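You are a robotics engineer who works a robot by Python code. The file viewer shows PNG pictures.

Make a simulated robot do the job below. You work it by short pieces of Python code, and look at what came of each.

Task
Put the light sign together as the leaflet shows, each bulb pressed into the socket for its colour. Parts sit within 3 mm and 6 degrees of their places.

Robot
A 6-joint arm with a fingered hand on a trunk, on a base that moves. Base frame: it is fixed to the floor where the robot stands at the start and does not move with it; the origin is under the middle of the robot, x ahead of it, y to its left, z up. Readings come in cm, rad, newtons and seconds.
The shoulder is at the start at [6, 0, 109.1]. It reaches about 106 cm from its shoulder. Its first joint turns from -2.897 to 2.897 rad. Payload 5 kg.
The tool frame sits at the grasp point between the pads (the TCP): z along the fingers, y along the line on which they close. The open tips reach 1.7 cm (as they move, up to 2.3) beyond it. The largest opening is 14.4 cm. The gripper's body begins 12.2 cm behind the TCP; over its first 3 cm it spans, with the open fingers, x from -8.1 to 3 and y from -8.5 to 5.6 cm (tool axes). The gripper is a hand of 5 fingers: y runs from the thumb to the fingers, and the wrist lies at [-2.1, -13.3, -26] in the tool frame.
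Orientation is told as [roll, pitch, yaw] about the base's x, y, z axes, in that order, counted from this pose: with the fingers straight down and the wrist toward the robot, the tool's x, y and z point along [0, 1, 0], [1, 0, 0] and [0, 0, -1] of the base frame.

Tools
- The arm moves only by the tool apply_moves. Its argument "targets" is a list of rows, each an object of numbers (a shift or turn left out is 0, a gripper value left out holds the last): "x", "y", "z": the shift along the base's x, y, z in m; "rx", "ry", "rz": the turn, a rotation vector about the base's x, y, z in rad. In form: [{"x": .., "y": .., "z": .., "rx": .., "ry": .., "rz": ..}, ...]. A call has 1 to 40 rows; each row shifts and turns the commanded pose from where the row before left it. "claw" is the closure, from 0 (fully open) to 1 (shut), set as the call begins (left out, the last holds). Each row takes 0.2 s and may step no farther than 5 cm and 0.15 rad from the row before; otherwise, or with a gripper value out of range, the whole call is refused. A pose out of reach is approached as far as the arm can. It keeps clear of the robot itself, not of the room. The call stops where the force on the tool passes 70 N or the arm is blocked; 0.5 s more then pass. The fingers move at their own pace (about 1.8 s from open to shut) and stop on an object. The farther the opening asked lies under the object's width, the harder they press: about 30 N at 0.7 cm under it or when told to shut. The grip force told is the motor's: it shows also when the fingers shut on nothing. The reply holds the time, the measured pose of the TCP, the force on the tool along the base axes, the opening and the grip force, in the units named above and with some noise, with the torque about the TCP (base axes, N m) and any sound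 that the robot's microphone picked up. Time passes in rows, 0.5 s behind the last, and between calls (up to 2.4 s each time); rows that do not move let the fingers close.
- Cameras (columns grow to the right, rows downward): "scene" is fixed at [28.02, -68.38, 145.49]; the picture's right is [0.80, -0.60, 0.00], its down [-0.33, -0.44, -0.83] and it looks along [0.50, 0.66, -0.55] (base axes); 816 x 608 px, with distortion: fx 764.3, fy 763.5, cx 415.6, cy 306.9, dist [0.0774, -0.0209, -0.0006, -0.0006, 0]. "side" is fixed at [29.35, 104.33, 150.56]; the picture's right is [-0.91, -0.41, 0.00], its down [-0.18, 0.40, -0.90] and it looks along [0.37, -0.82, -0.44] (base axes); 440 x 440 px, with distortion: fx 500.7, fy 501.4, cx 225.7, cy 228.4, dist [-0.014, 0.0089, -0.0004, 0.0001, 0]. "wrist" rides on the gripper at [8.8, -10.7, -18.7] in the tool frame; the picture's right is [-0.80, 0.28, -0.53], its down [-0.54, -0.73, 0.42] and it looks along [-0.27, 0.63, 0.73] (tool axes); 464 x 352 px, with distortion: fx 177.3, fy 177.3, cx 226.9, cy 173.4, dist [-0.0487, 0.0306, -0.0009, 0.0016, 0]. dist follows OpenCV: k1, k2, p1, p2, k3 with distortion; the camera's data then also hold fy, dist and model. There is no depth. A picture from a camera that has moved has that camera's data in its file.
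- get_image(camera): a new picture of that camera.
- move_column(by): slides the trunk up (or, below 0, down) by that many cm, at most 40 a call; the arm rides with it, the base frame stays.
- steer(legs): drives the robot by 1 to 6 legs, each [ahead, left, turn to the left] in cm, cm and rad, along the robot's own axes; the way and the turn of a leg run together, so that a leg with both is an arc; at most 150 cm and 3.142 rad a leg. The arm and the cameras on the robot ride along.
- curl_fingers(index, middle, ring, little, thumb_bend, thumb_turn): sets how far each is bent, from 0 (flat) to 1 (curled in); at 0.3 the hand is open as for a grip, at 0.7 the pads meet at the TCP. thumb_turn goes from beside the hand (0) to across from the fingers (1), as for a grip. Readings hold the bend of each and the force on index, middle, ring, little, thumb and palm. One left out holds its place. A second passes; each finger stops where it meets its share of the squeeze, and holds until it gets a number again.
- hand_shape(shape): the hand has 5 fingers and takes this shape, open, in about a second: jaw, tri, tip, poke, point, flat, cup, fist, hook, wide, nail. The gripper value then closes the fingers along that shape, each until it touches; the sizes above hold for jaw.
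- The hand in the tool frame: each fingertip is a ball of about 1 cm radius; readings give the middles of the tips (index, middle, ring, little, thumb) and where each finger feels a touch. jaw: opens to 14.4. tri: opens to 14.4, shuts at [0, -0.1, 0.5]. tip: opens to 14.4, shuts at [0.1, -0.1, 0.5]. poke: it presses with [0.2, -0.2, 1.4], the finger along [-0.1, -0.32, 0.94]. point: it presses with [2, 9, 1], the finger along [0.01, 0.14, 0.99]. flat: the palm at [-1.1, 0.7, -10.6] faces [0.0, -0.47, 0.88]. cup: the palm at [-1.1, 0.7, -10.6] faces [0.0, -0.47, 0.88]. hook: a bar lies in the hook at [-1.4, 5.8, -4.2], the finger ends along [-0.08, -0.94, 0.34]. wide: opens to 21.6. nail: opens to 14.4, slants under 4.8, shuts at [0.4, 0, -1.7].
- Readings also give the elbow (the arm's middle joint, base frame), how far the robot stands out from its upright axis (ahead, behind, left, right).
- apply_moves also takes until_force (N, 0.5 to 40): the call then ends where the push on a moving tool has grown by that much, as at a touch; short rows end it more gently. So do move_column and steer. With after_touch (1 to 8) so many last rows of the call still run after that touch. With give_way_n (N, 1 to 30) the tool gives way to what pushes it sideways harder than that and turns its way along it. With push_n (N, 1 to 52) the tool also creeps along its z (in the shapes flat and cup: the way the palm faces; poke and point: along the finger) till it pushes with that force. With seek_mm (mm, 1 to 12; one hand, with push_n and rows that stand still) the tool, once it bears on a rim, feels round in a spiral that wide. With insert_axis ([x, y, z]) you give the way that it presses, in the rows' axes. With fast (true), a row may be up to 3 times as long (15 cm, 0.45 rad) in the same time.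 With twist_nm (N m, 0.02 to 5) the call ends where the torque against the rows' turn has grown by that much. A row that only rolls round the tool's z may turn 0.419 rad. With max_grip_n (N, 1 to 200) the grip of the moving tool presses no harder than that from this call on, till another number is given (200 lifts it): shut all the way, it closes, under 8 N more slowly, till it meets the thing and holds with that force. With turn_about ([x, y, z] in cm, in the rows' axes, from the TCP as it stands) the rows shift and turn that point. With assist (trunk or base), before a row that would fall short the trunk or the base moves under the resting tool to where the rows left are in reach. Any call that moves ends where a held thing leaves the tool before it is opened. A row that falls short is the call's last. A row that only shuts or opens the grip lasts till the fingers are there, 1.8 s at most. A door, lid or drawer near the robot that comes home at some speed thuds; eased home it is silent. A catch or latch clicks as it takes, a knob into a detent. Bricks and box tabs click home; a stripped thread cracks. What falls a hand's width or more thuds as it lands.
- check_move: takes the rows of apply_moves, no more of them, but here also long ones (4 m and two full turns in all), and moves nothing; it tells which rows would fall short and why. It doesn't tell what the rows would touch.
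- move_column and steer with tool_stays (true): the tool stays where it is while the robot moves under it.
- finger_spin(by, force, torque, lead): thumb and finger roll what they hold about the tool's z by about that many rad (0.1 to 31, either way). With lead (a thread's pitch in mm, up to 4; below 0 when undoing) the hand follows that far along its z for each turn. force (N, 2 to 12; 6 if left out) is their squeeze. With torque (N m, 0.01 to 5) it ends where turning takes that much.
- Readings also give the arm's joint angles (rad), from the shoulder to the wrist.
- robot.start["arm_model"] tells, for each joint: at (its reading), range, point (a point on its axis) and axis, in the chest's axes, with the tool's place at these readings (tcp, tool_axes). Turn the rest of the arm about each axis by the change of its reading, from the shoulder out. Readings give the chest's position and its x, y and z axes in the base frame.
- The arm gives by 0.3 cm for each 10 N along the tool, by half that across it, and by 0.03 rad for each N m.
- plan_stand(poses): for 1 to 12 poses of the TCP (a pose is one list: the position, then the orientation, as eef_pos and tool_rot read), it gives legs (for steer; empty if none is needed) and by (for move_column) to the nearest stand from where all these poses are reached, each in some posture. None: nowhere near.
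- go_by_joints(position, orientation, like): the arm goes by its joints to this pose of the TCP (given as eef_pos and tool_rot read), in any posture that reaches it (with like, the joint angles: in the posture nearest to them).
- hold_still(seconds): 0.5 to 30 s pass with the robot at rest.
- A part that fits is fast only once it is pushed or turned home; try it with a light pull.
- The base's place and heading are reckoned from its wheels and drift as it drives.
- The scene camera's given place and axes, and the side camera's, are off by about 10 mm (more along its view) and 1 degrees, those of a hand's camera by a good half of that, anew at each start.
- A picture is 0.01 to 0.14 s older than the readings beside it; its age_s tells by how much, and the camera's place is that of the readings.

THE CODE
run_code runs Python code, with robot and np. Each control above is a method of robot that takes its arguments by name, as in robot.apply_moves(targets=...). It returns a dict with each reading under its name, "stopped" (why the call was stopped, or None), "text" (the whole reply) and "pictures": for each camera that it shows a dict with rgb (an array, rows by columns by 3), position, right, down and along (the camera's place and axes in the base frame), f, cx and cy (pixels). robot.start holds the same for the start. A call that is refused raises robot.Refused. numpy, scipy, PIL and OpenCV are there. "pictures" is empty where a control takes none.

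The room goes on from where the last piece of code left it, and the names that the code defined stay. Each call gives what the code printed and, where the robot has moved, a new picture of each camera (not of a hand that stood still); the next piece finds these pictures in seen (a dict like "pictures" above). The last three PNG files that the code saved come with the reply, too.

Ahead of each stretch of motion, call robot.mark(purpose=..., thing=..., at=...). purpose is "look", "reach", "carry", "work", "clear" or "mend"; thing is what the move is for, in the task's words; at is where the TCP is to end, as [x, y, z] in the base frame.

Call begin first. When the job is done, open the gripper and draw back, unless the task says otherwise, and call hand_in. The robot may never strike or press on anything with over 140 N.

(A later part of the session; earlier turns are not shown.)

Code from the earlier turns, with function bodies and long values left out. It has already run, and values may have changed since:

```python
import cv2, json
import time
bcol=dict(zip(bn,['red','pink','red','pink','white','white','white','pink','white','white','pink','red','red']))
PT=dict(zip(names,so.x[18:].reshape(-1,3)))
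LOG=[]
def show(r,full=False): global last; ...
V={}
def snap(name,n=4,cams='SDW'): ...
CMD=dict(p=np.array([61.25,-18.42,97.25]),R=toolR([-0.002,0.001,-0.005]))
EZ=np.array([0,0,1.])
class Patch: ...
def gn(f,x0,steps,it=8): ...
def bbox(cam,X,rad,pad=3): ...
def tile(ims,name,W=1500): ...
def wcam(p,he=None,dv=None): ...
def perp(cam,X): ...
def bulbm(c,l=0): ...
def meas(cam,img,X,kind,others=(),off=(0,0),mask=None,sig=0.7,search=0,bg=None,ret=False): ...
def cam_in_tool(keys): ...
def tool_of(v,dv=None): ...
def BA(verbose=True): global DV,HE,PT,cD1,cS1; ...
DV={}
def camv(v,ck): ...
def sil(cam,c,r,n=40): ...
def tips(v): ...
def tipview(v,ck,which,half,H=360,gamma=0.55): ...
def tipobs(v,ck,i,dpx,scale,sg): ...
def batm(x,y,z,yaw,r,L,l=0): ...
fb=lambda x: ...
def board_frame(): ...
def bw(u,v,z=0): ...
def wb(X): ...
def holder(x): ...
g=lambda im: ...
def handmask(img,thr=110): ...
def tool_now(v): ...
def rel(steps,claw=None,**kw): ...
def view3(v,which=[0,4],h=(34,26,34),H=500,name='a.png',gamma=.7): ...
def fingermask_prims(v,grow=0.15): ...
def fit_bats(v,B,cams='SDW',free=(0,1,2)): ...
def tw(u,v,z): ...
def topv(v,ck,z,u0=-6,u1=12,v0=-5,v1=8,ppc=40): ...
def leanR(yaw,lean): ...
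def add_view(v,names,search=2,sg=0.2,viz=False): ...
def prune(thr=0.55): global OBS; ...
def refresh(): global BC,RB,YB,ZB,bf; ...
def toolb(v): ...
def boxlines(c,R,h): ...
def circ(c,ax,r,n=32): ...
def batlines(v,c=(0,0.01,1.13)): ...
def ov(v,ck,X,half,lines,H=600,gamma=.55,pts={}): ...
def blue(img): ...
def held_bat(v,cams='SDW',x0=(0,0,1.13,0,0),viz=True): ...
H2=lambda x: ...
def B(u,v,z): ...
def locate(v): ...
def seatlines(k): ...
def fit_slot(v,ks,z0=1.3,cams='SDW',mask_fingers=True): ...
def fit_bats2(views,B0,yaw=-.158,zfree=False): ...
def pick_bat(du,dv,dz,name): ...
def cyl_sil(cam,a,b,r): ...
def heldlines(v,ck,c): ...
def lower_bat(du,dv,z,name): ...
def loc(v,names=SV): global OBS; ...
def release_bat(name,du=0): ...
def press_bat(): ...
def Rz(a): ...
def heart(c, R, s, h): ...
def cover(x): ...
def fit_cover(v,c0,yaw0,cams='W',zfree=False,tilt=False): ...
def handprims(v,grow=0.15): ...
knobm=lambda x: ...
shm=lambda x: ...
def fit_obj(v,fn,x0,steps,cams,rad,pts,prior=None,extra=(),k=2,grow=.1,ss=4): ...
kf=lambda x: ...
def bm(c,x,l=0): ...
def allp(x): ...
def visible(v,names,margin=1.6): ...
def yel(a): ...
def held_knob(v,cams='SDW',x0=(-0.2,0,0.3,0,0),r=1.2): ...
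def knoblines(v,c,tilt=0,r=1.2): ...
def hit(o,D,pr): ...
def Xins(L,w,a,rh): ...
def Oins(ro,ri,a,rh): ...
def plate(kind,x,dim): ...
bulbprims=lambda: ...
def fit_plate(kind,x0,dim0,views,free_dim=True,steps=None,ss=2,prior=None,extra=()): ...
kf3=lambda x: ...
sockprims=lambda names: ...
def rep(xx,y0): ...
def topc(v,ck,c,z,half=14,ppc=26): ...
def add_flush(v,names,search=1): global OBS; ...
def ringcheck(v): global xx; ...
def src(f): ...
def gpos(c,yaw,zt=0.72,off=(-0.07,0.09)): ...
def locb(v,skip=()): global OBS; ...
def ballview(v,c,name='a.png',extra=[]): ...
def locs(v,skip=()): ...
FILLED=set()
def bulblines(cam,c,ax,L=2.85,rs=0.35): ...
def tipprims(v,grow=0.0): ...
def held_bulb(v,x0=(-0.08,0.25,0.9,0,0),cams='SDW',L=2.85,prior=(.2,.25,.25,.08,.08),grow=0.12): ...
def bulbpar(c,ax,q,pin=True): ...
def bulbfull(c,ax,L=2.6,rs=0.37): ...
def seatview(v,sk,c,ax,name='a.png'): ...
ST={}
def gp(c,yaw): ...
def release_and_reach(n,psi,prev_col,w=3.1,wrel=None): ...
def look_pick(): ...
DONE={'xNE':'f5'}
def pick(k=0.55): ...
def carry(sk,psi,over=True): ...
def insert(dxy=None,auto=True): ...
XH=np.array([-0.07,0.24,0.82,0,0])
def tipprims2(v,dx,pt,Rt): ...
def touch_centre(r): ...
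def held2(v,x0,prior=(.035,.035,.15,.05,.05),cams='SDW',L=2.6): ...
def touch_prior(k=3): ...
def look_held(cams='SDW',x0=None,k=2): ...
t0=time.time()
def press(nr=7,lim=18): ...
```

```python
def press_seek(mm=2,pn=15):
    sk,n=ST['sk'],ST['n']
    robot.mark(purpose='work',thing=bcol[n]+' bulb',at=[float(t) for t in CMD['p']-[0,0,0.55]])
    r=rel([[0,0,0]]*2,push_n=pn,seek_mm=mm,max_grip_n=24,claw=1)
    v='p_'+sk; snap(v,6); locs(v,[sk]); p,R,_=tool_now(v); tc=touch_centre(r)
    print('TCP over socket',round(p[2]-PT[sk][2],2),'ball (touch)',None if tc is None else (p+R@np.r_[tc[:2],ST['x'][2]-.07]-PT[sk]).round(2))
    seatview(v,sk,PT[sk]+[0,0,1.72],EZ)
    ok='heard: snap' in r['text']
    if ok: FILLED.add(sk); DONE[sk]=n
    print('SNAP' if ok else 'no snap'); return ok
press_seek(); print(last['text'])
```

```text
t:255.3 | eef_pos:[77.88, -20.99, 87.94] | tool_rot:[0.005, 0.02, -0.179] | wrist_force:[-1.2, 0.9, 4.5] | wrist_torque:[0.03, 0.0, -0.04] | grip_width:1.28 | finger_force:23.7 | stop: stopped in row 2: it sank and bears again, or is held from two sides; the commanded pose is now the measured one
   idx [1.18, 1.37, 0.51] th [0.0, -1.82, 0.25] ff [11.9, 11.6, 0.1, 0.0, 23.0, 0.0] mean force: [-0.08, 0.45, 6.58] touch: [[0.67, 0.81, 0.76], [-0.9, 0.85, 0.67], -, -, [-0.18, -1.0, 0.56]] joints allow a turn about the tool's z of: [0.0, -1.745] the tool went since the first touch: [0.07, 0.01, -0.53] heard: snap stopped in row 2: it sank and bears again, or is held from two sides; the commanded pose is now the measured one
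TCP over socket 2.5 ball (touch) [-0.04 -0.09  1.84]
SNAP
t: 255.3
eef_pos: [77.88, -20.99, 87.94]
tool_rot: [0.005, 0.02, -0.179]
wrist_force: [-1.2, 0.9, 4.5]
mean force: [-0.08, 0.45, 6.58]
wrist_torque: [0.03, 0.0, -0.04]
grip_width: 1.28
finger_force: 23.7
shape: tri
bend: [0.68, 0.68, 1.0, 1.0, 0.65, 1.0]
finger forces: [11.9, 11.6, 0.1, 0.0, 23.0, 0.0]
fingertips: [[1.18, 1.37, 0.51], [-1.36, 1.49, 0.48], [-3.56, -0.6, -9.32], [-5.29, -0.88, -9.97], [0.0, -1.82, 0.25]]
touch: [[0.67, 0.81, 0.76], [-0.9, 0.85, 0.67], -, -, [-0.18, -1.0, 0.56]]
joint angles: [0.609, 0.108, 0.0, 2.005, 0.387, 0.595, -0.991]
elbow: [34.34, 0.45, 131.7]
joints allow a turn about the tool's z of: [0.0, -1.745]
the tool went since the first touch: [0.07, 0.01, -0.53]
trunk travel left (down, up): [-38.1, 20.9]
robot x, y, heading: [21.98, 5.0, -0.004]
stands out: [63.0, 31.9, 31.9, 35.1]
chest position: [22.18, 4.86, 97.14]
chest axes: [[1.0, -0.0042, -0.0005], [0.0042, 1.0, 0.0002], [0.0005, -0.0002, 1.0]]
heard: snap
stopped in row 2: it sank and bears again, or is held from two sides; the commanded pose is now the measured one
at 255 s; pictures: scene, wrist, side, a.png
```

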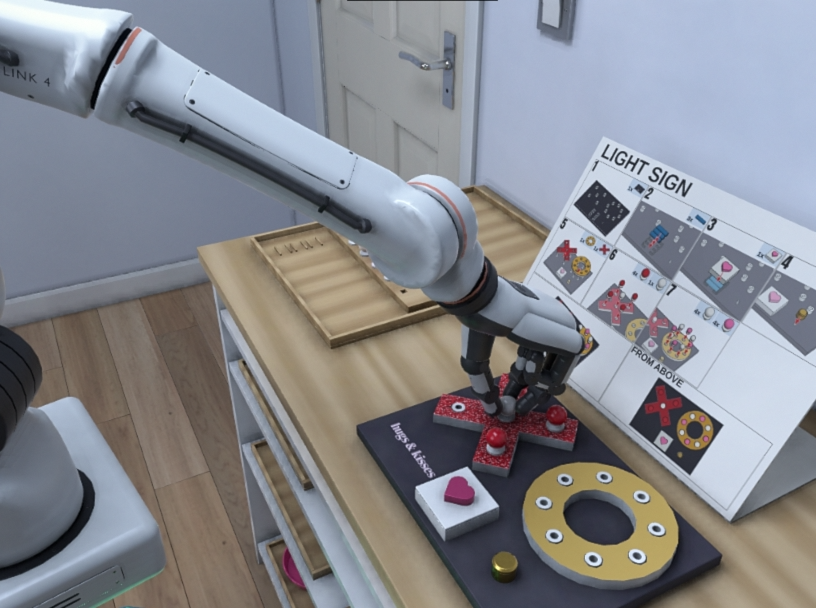

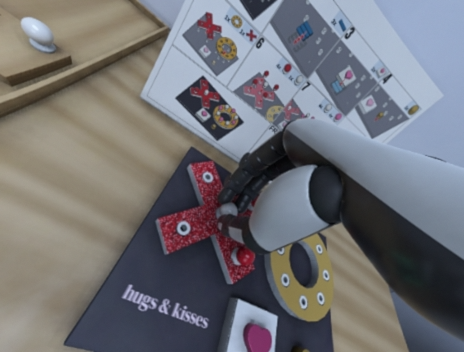

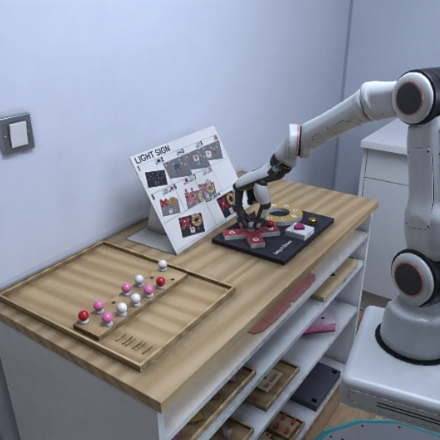

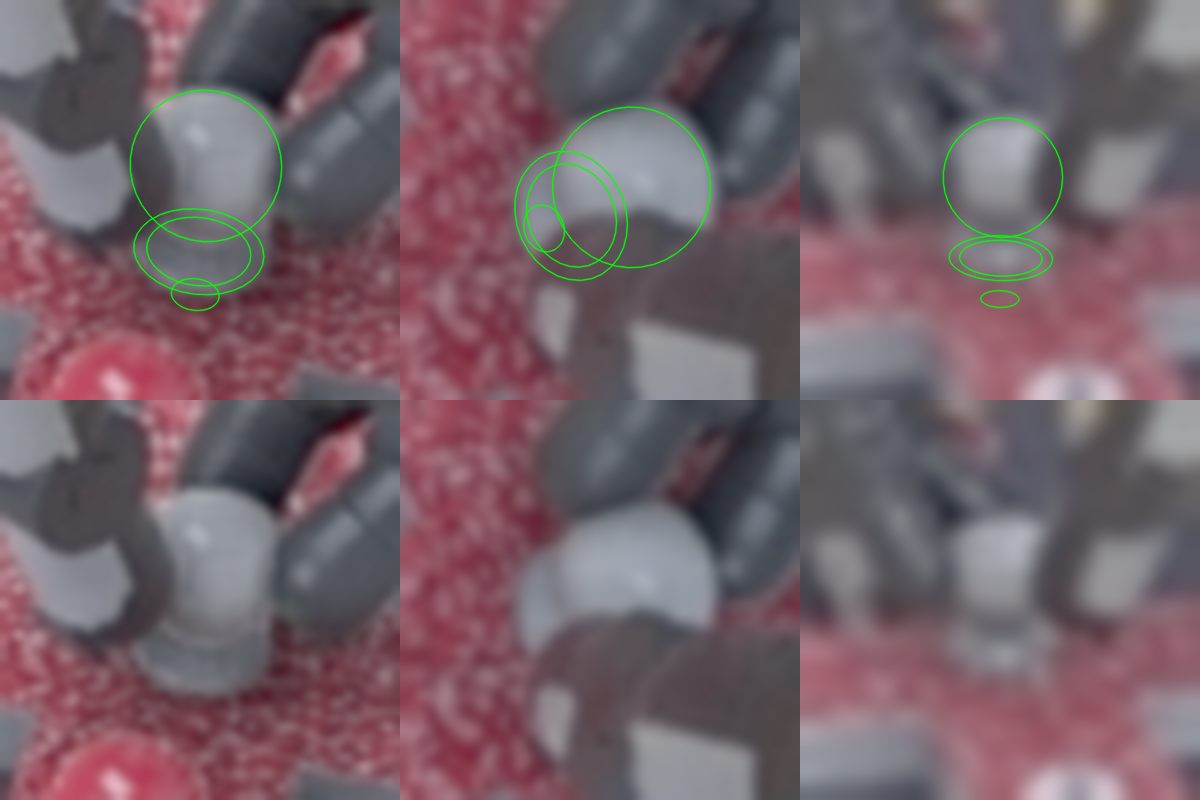

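```python
release_and_reach('f4',-24,'white')
```

```text
t:256.6 | eef_pos:[77.86, -21.19, 90.42] | tool_rot:[0.005, 0.02, -0.179] | wrist_force:[0.4, 0.2, -0.1] | wrist_torque:[-0.01, 0.0, 0.01] | grip_width:3.05 | finger_force:0.1 | stop: None
   idx [1.31, 2.47, 0.59] th [-0.03, -2.7, 0.39] ff [0.1, 0.0, 0.0, 0.0, 0.1, 0.0] joints allow a turn about the tool's z of: [0.175, -1.745]
t:259.9 | eef_pos:[87.02, 15.17, 88.19] | tool_rot:[0.001, 0.003, -0.591] | wrist_force:[0.2, 0.0, -0.1] | wrist_torque:[0.02, 0.0, 0.01] | grip_width:3.14 | finger_force:0.1 | stop: None
   idx [1.31, 2.47, 0.59] th [-0.03, -2.7, 0.39] ff [0.1, 0.1, 0.1, 0.0, 0.1, 0.0] joints allow a turn about the tool's z of: [1.92, -0.524]
(['b1', 'b3', 'b4', 'f1', 'f2', 'f3'], np.float64(0.4189537221652573))
bulb [87.3  15.17 85.71] vs map [-0.08 -0.01 -0.01] sd [0.015 0.015] tool [86.94 15.23 88.21] [ 0.008  0.009 -0.593] move [ 0.23  0.12 -1.78]
at 260 s; pictures: scene, wrist, side, a.png
```

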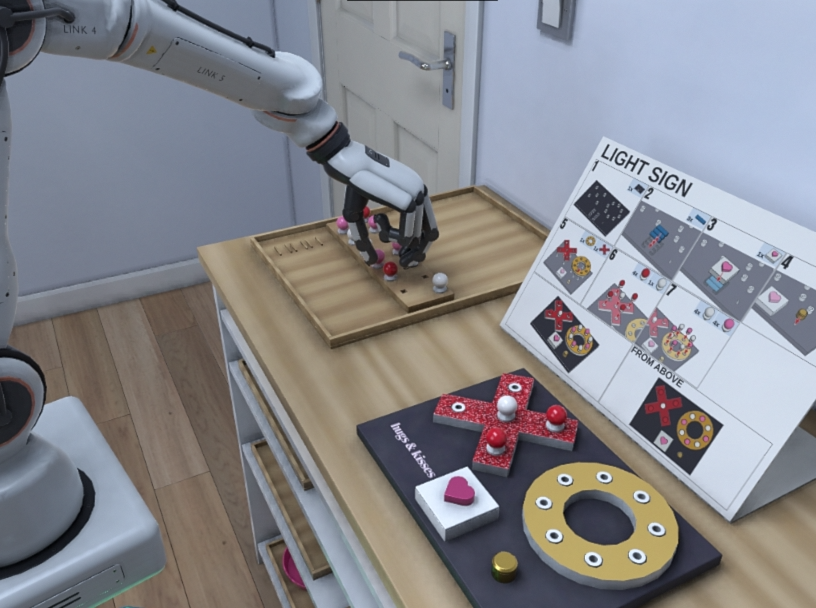

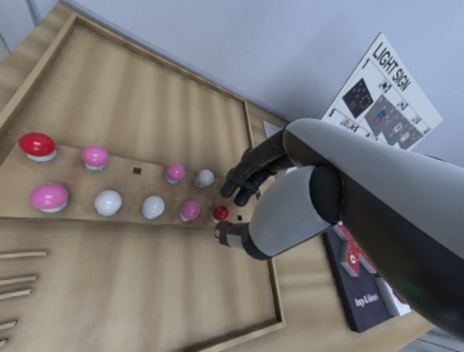

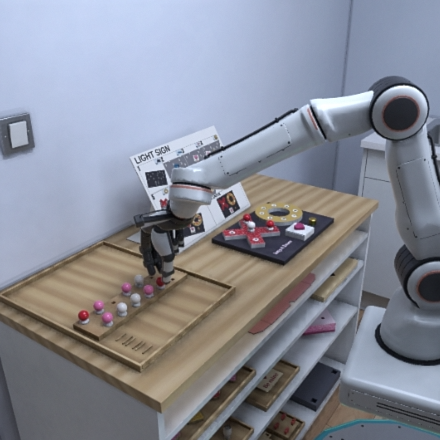

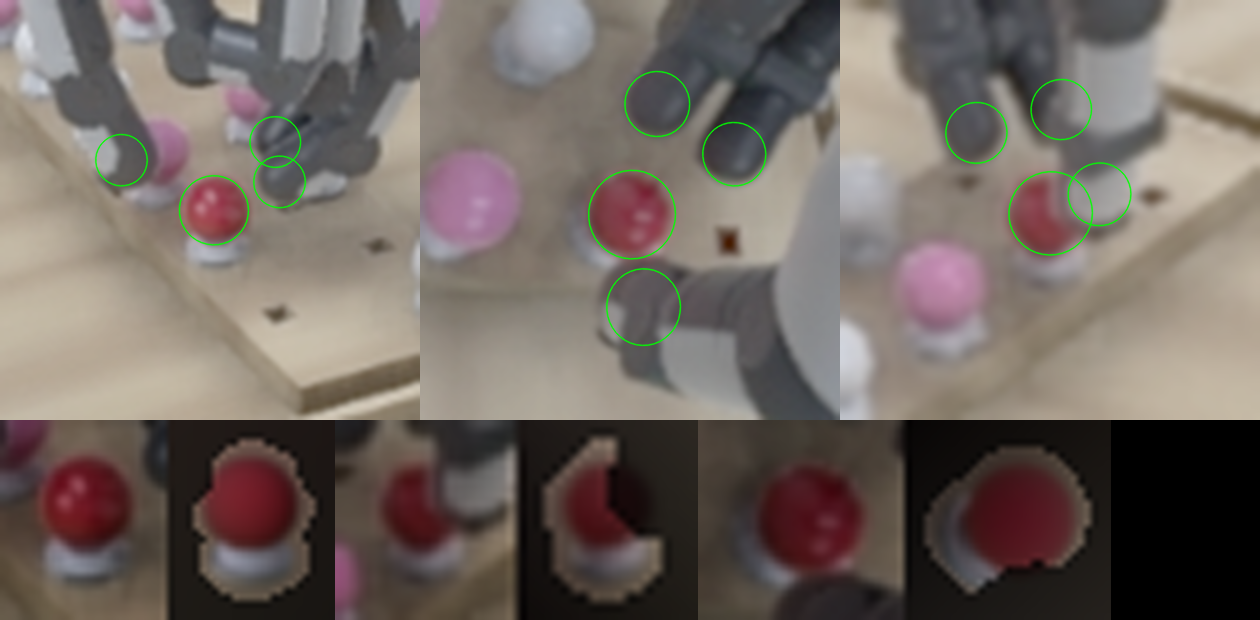

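```python
def pick(k=0.7):
    n,yaw,v=ST['n'],ST['yaw'],ST['v']; pt=0.6*tool_now(v)[0]+0.4*np.array(V[v]['r']['eef_pos'])
    d=(gp(ST['c'],yaw)-CMD['p'])+k*(CMD['p']-pt)
    h=np.array([d[0],d[1],0]); z=np.array([0,0,d[2]])
    r=rel([h*.6+z*.25,h*.4+z*.35,z*.25,z*.15],until_force=4)
    if r['stopped']: return False
    r=rel([[0,0,0]],claw=1,max_grip_n=18)
    ff=r['finger forces']
    ST['grip']=r
    return min(ff[0],ff[1],ff[4])>1.5 and r['grip_width']>0.9
XH=np.array([-0.05,0.18,0.8,0,0])
ok=pick(); print(ok)
if ok: carry('xNW',-10)
```

```text
t:261.2 | eef_pos:[87.42, 15.22, 86.27] | tool_rot:[-0.001, 0.003, -0.591] | wrist_force:[-0.1, 0.1, 0.6] | wrist_torque:[0.01, 0.01, -0.02] | grip_width:3.14 | finger_force:0.0 | stop: None
   idx [1.31, 2.47, 0.59] th [-0.03, -2.7, 0.39] ff [0.0, 0.0, 0.1, 0.1, 0.1, 0.0] joints allow a turn about the tool's z of: [2.094, -0.524]
t:262.5 | eef_pos:[87.29, 15.33, 86.4] | tool_rot:[0.001, 0.003, -0.591] | wrist_force:[0.5, 0.3, 1.3] | wrist_torque:[0.01, 0.02, -0.01] | grip_width:1.29 | finger_force:12.5 | stop: None
   idx [1.2, 1.45, 0.54] th [-0.05, -2.1, 0.35] ff [3.5, 5.7, 0.0, 0.1, 8.0, 0.1] mean force: [0.21, -0.36, 0.82] touch: [[0.67, 0.86, 0.87], [-0.79, 0.91, 0.81], -, -, [0.02, -1.2, 0.53]] joints allow a turn about the tool's z of: [2.094, -0.524]
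True
t:264.3 | eef_pos:[87.53, 15.29, 89.92] | tool_rot:[0.001, 0.003, -0.591] | wrist_force:[0.5, -0.9, 0.3] | wrist_torque:[-0.03, 0.0, 0.0] | grip_width:1.38 | finger_force:14.2 | stop: None
   idx [1.31, 1.38, 0.52] th [0.14, -2.03, 0.3] ff [5.8, 7.3, 0.0, 0.0, 12.6, 0.0] touch: [[0.79, 0.79, 0.69], [-0.91, 0.89, 0.69], -, -, [0.03, -1.19, 0.61]] joints allow a turn about the tool's z of: [1.745, -0.524]
t:267.5 | eef_pos:[82.63, -17.6, 89.66] | tool_rot:[-0.002, 0.0, -0.347] | wrist_force:[-0.2, 0.4, -0.2] | wrist_torque:[0.01, 0.01, 0.02] | grip_width:1.28 | finger_force:17.4 | stop: None
   idx [1.19, 1.32, 0.61] th [0.04, -1.99, 0.41] ff [7.1, 9.2, 0.0, 0.0, 15.1, 0.1] touch: [[0.76, 0.8, 0.71], [-0.89, 0.9, 0.69], -, -, [0.13, -1.26, 0.56]] joints allow a turn about the tool's z of: [0.0, 0.0]
['xSW'] 0.005057644120333666
touch [-0.12 -0.04  0.66  1.22]
tool [ 82.61 -17.71  89.68] CMD [ 82.55 -17.65  89.88] x [-0.134  0.009  0.78   0.017 -0.035] sd [0.016 0.018 0.015 0.013 0.013]
ball-socket [-0.13 -0.09  3.54] pin-socket [-0.21 -0.03  0.94]
at 268 s; pictures: scene, wrist, side, a.png
```

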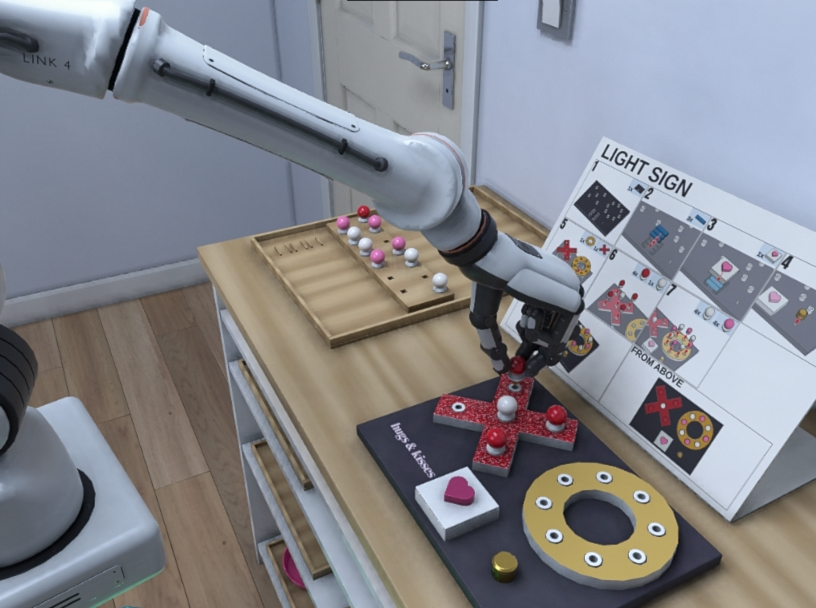

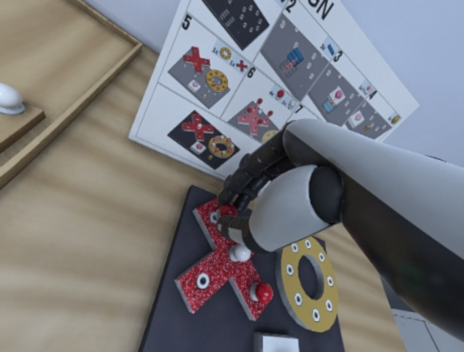

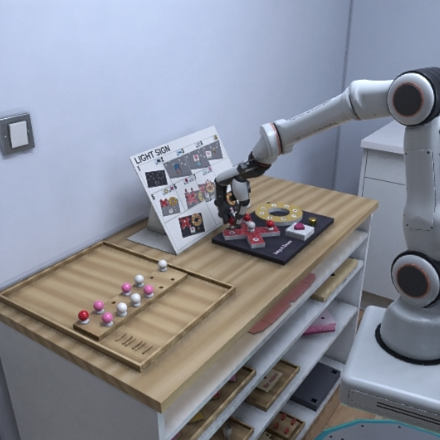

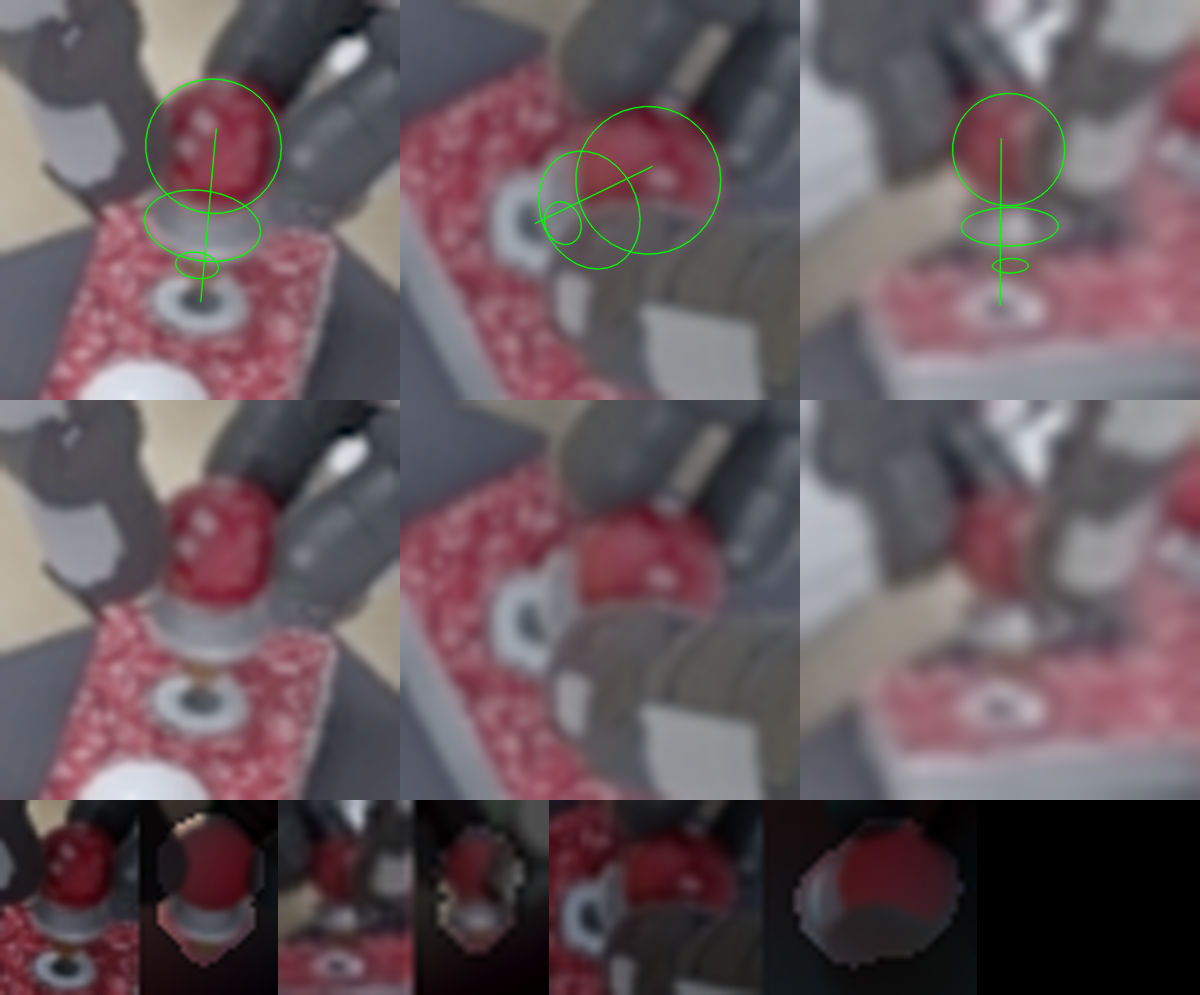

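```python
def insert(dxy=None):
    sk,n=ST['sk'],ST['n']
    if dxy is None:
        e=0.55*(ST['pin']-PT[sk])+0.45*(ST['c']-PT[sk]); dxy=-e[:2]-0.2*(CMD['p']-ST['pt'])[:2]
    h=np.r_[dxy,0]; gap=ST['pin'][2]-PT[sk][2]; z=np.array([0,0,-1.]); z0=0.5*(last['eef_pos'][2]+ST['pt'][2])
    print('shift',h.round(2))
    r=rel([h*.7+z*gap*.3,h*.3+z*gap*.3,z*gap*.25,z*(gap*.15+.05),z*.15,z*.17],until_force=4.5)
    depth=z0-r['eef_pos'][2]-gap; F=np.array(r['wrist_force'])
    print('pin depth',round(depth,2),'force',F)
    if r['stopped'] is None and depth>0.08 and F[2]<4: return press()
    snap('i_'+sk,6); ST['v']='i_'+sk; look_held(); return False
insert(np.array([0.15,0.05]))
```

```text
shift [0.15 0.05 0.  ]
t:269.0 | eef_pos:[82.81, -17.73, 88.46] | tool_rot:[-0.002, -0.001, -0.347] | wrist_force:[1.8, 0.8, 3.2] | wrist_torque:[0.04, -0.07, -0.01] | grip_width:1.32 | finger_force:17.8 | stop: None
   idx [1.2, 1.33, 0.58] th [0.04, -1.99, 0.41] ff [9.4, 11.0, 0.1, 0.0, 15.4, 0.0] touch: [[0.76, 0.86, 0.71], [-0.88, 0.95, 0.65], -, -, [0.16, -1.16, 0.57]] joints allow a turn about the tool's z of: [0.0, 0.0]
pin depth 0.27 force [1.8 0.8 3.2]
t:270.6 | eef_pos:[82.81, -17.59, 87.71] | tool_rot:[-0.004, -0.003, -0.349] | wrist_force:[-0.7, 2.0, 13.5] | wrist_torque:[0.05, 0.04, 0.0] | grip_width:1.42 | finger_force:24.0 | stop: None
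   idx [1.26, 1.29, 0.49] th [-0.01, -2.0, 0.3] ff [10.2, 12.0, 0.0, 0.0, 25.0, 0.0] touch: [[0.81, 0.65, 0.63], [-0.91, 0.92, 0.72], -, -, [0.05, -1.24, 0.54]] joints allow a turn about the tool's z of: [0.0, 0.0] heard: snap
TCP over socket 2.33 ball (touch) [-0.03 -0.11  1.62]
SNAP
at 271 s; pictures: scene, wrist, side, a.png
```

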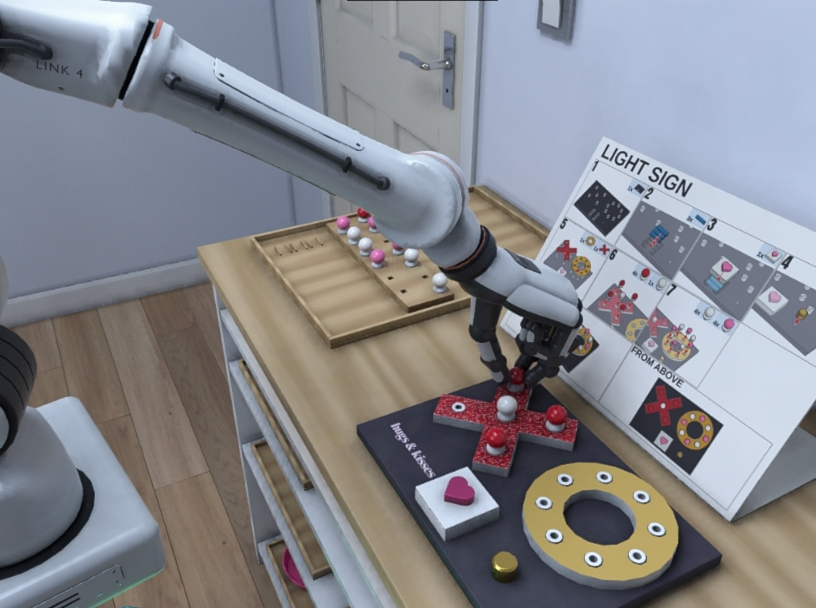

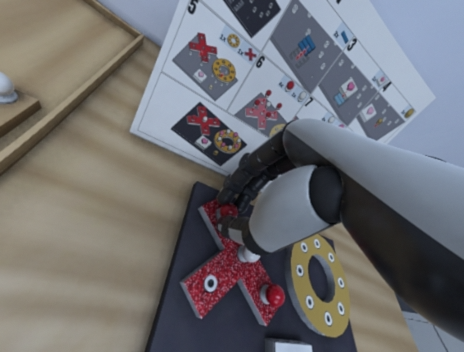

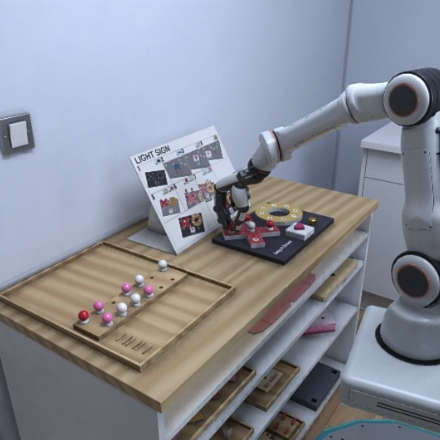

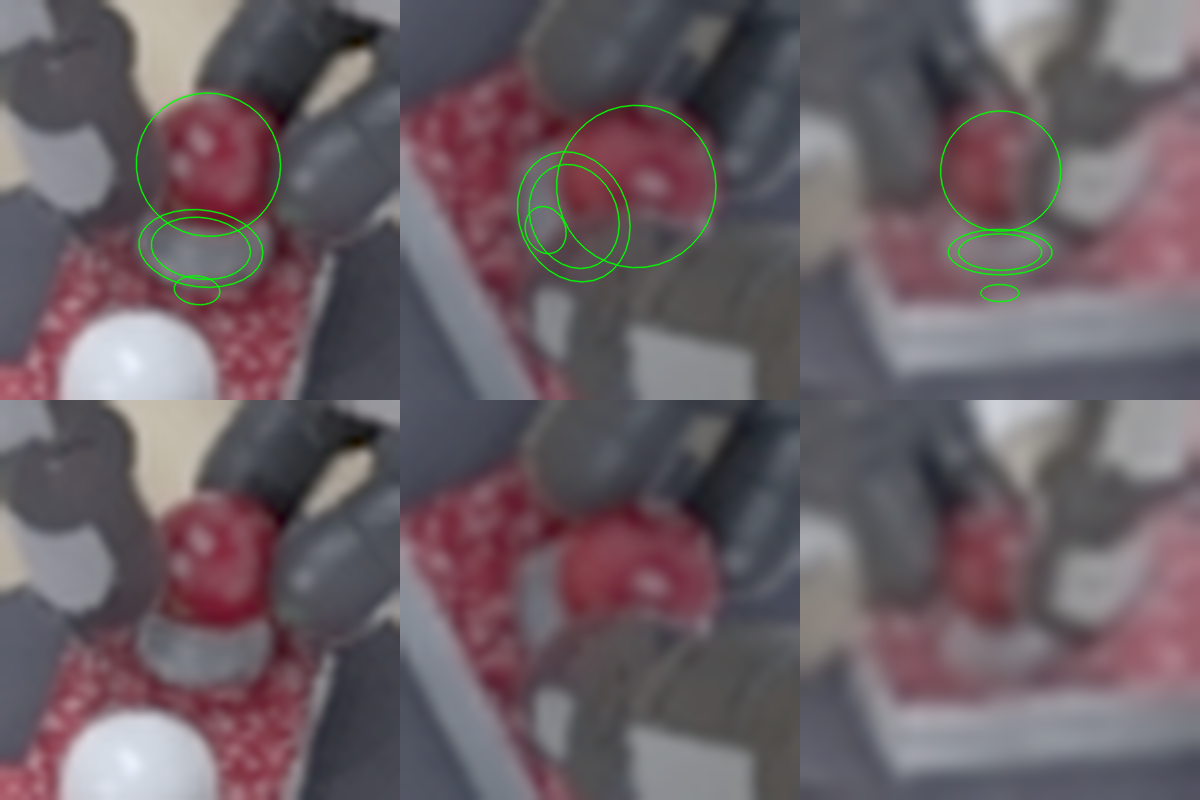

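```python
release_and_reach('b0',0,'red')
```

```text
t:271.9 | eef_pos:[82.82, -17.64, 90.43] | tool_rot:[-0.003, 0.0, -0.347] | wrist_force:[0.3, 0.4, 0.5] | wrist_torque:[-0.02, 0.04, -0.01] | grip_width:3.12 | finger_force:0.0 | stop: None
   idx [1.2, 2.52, 0.45] th [0.01, -2.72, 0.38] ff [0.1, 0.1, 0.1, 0.0, 0.0, 0.0] joints allow a turn about the tool's z of: [0.0, 0.0]
t:275.9 | eef_pos:[95.19, 34.36, 88.22] | tool_rot:[-0.003, 0.001, -0.174] | wrist_force:[0.0, 0.4, -0.5] | wrist_torque:[0.01, -0.02, -0.01] | grip_width:3.22 | finger_force:0.1 | stop: None
   idx [1.2, 2.52, 0.45] th [0.01, -2.72, 0.38] ff [0.0, 0.0, 0.0, 0.1, 0.0, 0.1] joints allow a turn about the tool's z of: [1.047, -1.92]
no locate operands could not be broadcast together with shapes (1,0) (3,) 
bulb [95.47 34.38 85.71] vs map [-0.04 -0.   -0.01] sd [0.015 0.017] tool [95.28 34.31 88.12] [-0.004  0.003 -0.174] move [-0.    0.19 -1.69]
at 276 s; pictures: scene, wrist, side, a.png
```

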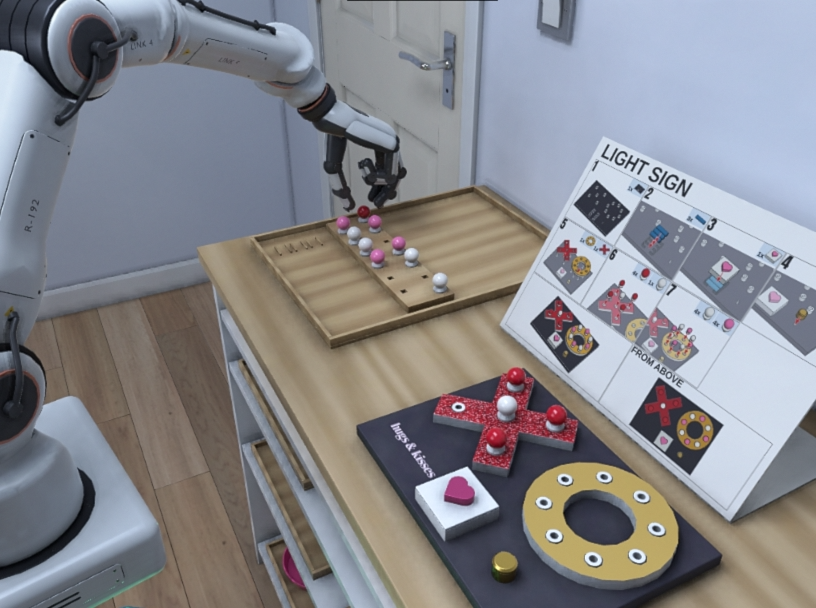

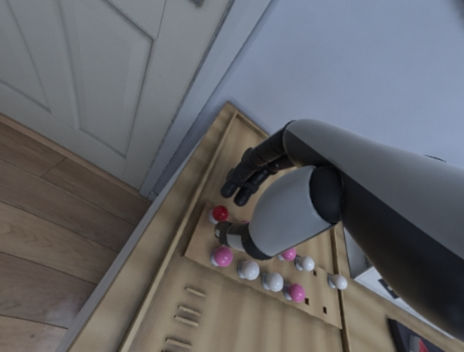

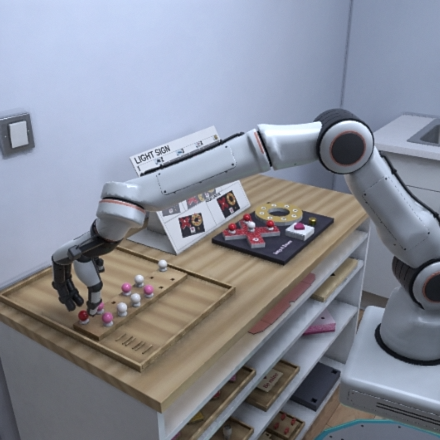

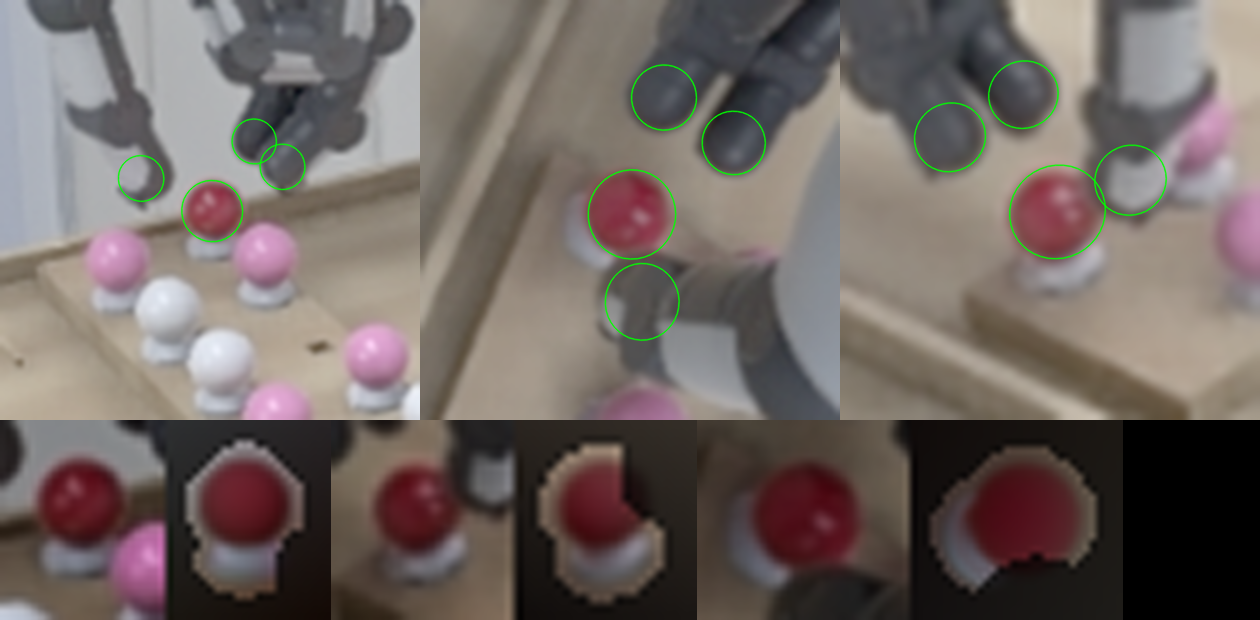

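```python
XH=np.array([-0.06,0.14,0.8,0,0])
ok=pick(0.5); print(ok)
if ok: carry('xSW',0)
```

```text
t:277.2 | eef_pos:[95.32, 34.42, 86.14] | tool_rot:[-0.003, 0.003, -0.174] | wrist_force:[0.3, 0.5, -0.9] | wrist_torque:[0.04, -0.05, 0.02] | grip_width:3.22 | finger_force:0.0 | stop: None
   idx [1.2, 2.52, 0.45] th [0.01, -2.72, 0.38] ff [0.0, 0.0, 0.0, 0.1, 0.1, 0.0] joints allow a turn about the tool's z of: [1.047, -0.524]
t:278.5 | eef_pos:[95.35, 34.43, 86.18] | tool_rot:[-0.003, 0.001, -0.174] | wrist_force:[-0.2, 1.7, 0.6] | wrist_torque:[0.01, 0.01, -0.01] | grip_width:1.61 | finger_force:10.5 | stop: None
   idx [1.21, 1.59, 0.64] th [0.05, -2.03, 0.43] ff [3.1, 4.2, 0.0, 0.0, 8.0, 0.0] mean force: [-0.07, -0.13, 0.12] touch: [[0.69, 1.0, 0.71], [-0.71, 0.98, 0.67], -, -, [0.0, -1.25, 0.59]] joints allow a turn about the tool's z of: [1.047, -0.524]
True
t:280.4 | eef_pos:[95.29, 34.46, 90.01] | tool_rot:[-0.003, 0.001, -0.174] | wrist_force:[-0.3, 0.0, 0.1] | wrist_torque:[-0.03, 0.01, 0.03] | grip_width:1.46 | finger_force:12.1 | stop: None
   idx [1.23, 1.49, 0.45] th [0.07, -2.01, 0.42] ff [4.4, 6.2, 0.0, 0.0, 10.4, 0.0] touch: [[0.72, 1.02, 0.75], [-0.74, 0.87, 0.71], -, -, [0.03, -1.26, 0.63]] joints allow a turn about the tool's z of: [1.047, -1.92]
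t:284.3 | eef_pos:[74.59, -16.32, 89.84] | tool_rot:[-0.003, 0.002, -0.169] | wrist_force:[-0.5, 0.6, -0.1] | wrist_torque:[-0.02, 0.01, 0.0] | grip_width:1.46 | finger_force:12.6 | stop: None
   idx [1.23, 1.49, 0.45] th [0.07, -2.01, 0.42] ff [6.0, 8.9, 0.0, 0.0, 10.5, 0.0] touch: [[0.7, 1.04, 0.68], [-0.68, 1.0, 0.69], -, -, [-0.12, -1.19, 0.56]] joints allow a turn about the tool's z of: [0.0, -1.745]
[] None
touch [0.06 0.   0.66 1.22]
tool [ 74.58 -16.25  89.8 ] CMD [ 74.5  -16.26  89.88] x [-0.012  0.065  0.767  0.026 -0.038] sd [0.013 0.018 0.015 0.016 0.014]
ball-socket [0.01 0.07 3.67] pin-socket [-0.07  0.15  1.08]
at 284 s; pictures: scene, wrist, side, a.png
```

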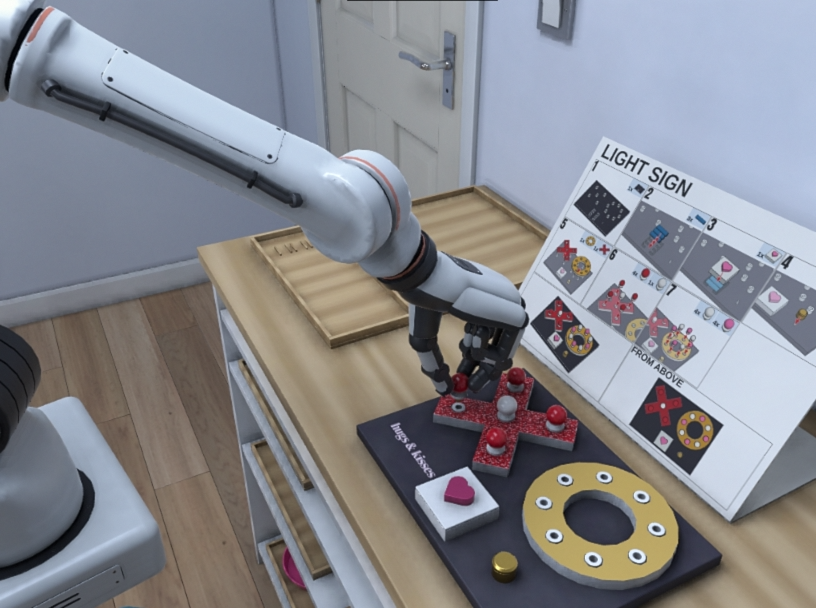

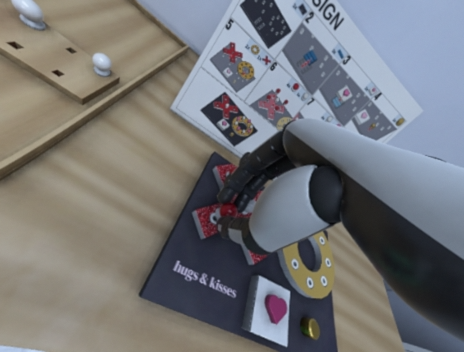

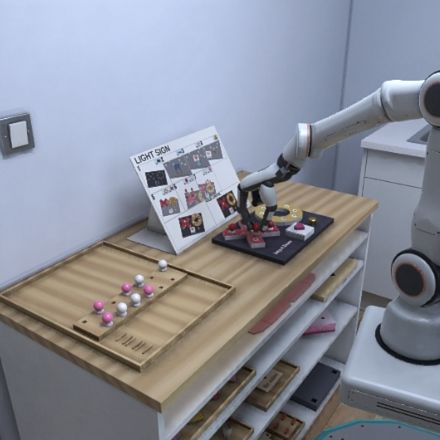

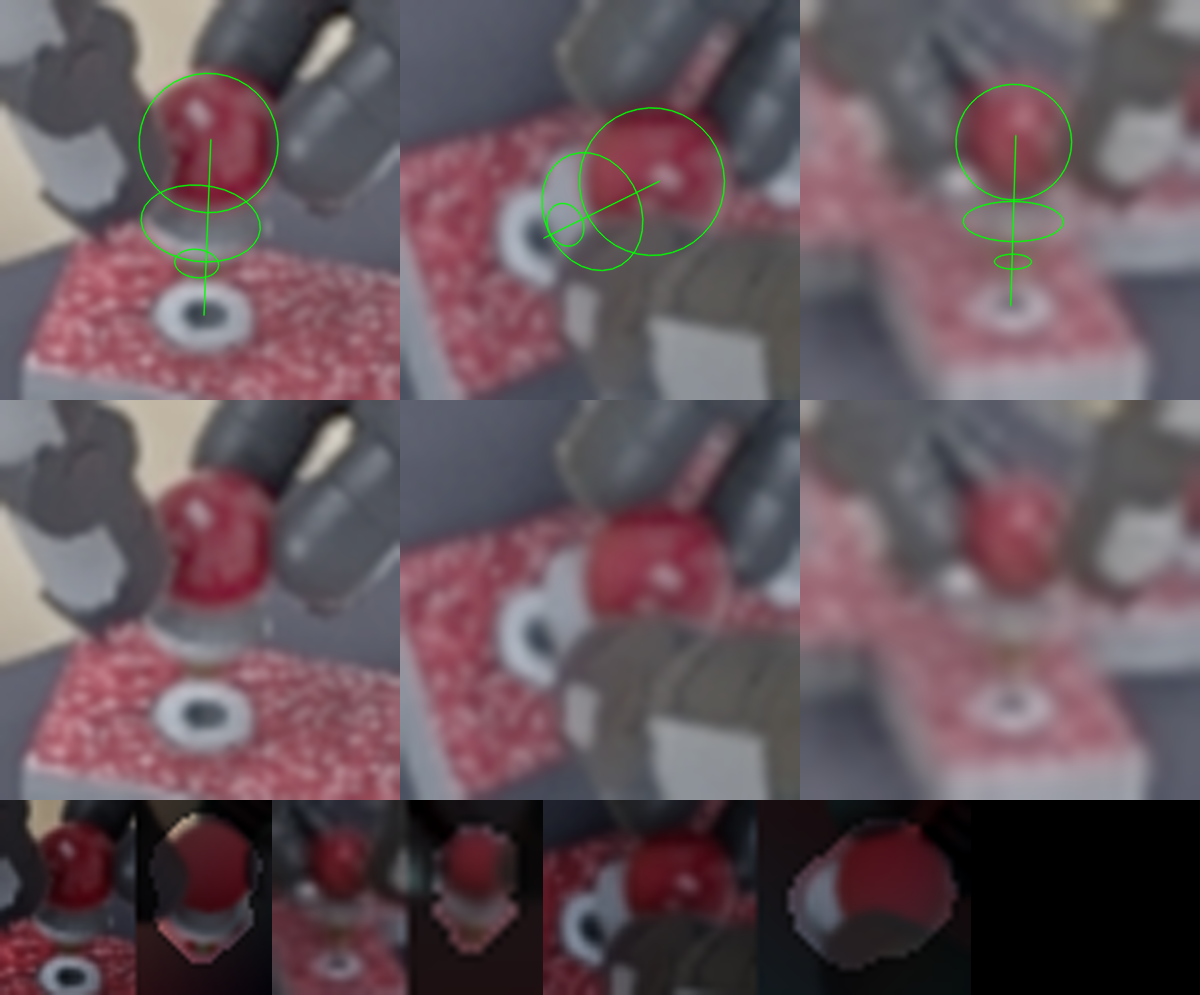

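```python
insert(np.array([0.04,-0.04]))
```

```text
shift [ 0.04 -0.04  0.  ]
t:286.0 | eef_pos:[74.55, -16.33, 88.42] | tool_rot:[-0.001, 0.002, -0.169] | wrist_force:[-0.9, 1.5, 1.9] | wrist_torque:[0.04, 0.04, -0.03] | grip_width:1.47 | finger_force:18.1 | stop: None
   idx [1.23, 1.49, 0.45] th [0.06, -1.95, 0.47] ff [7.6, 8.2, 0.0, 0.1, 14.3, 0.1] touch: [[0.68, 1.01, 0.75], [-0.76, 0.87, 0.69], -, -, [-0.11, -1.11, 0.61]] joints allow a turn about the tool's z of: [0.0, -1.745]
pin depth 0.32 force [-0.9  1.5  1.9]
t:287.6 | eef_pos:[74.64, -16.36, 87.64] | tool_rot:[-0.002, -0.004, -0.17] | wrist_force:[-4.4, 2.2, 16.0] | wrist_torque:[0.03, 0.07, 0.0] | grip_width:1.54 | finger_force:24.2 | stop: None
   idx [1.23, 1.49, 0.45] th [0.04, -1.9, 0.24] ff [13.6, 15.3, 0.0, 0.0, 28.0, 0.0] touch: [[0.76, 0.92, 0.59], [-0.83, 0.88, 0.62], -, -, [0.0, -1.23, 0.57]] joints allow a turn about the tool's z of: [0.0, -1.745] heard: snap
TCP over socket 2.3 ball (touch) [-0.15 -0.09  1.6 ]
SNAP
at 288 s; pictures: scene, wrist, side, a.png
```

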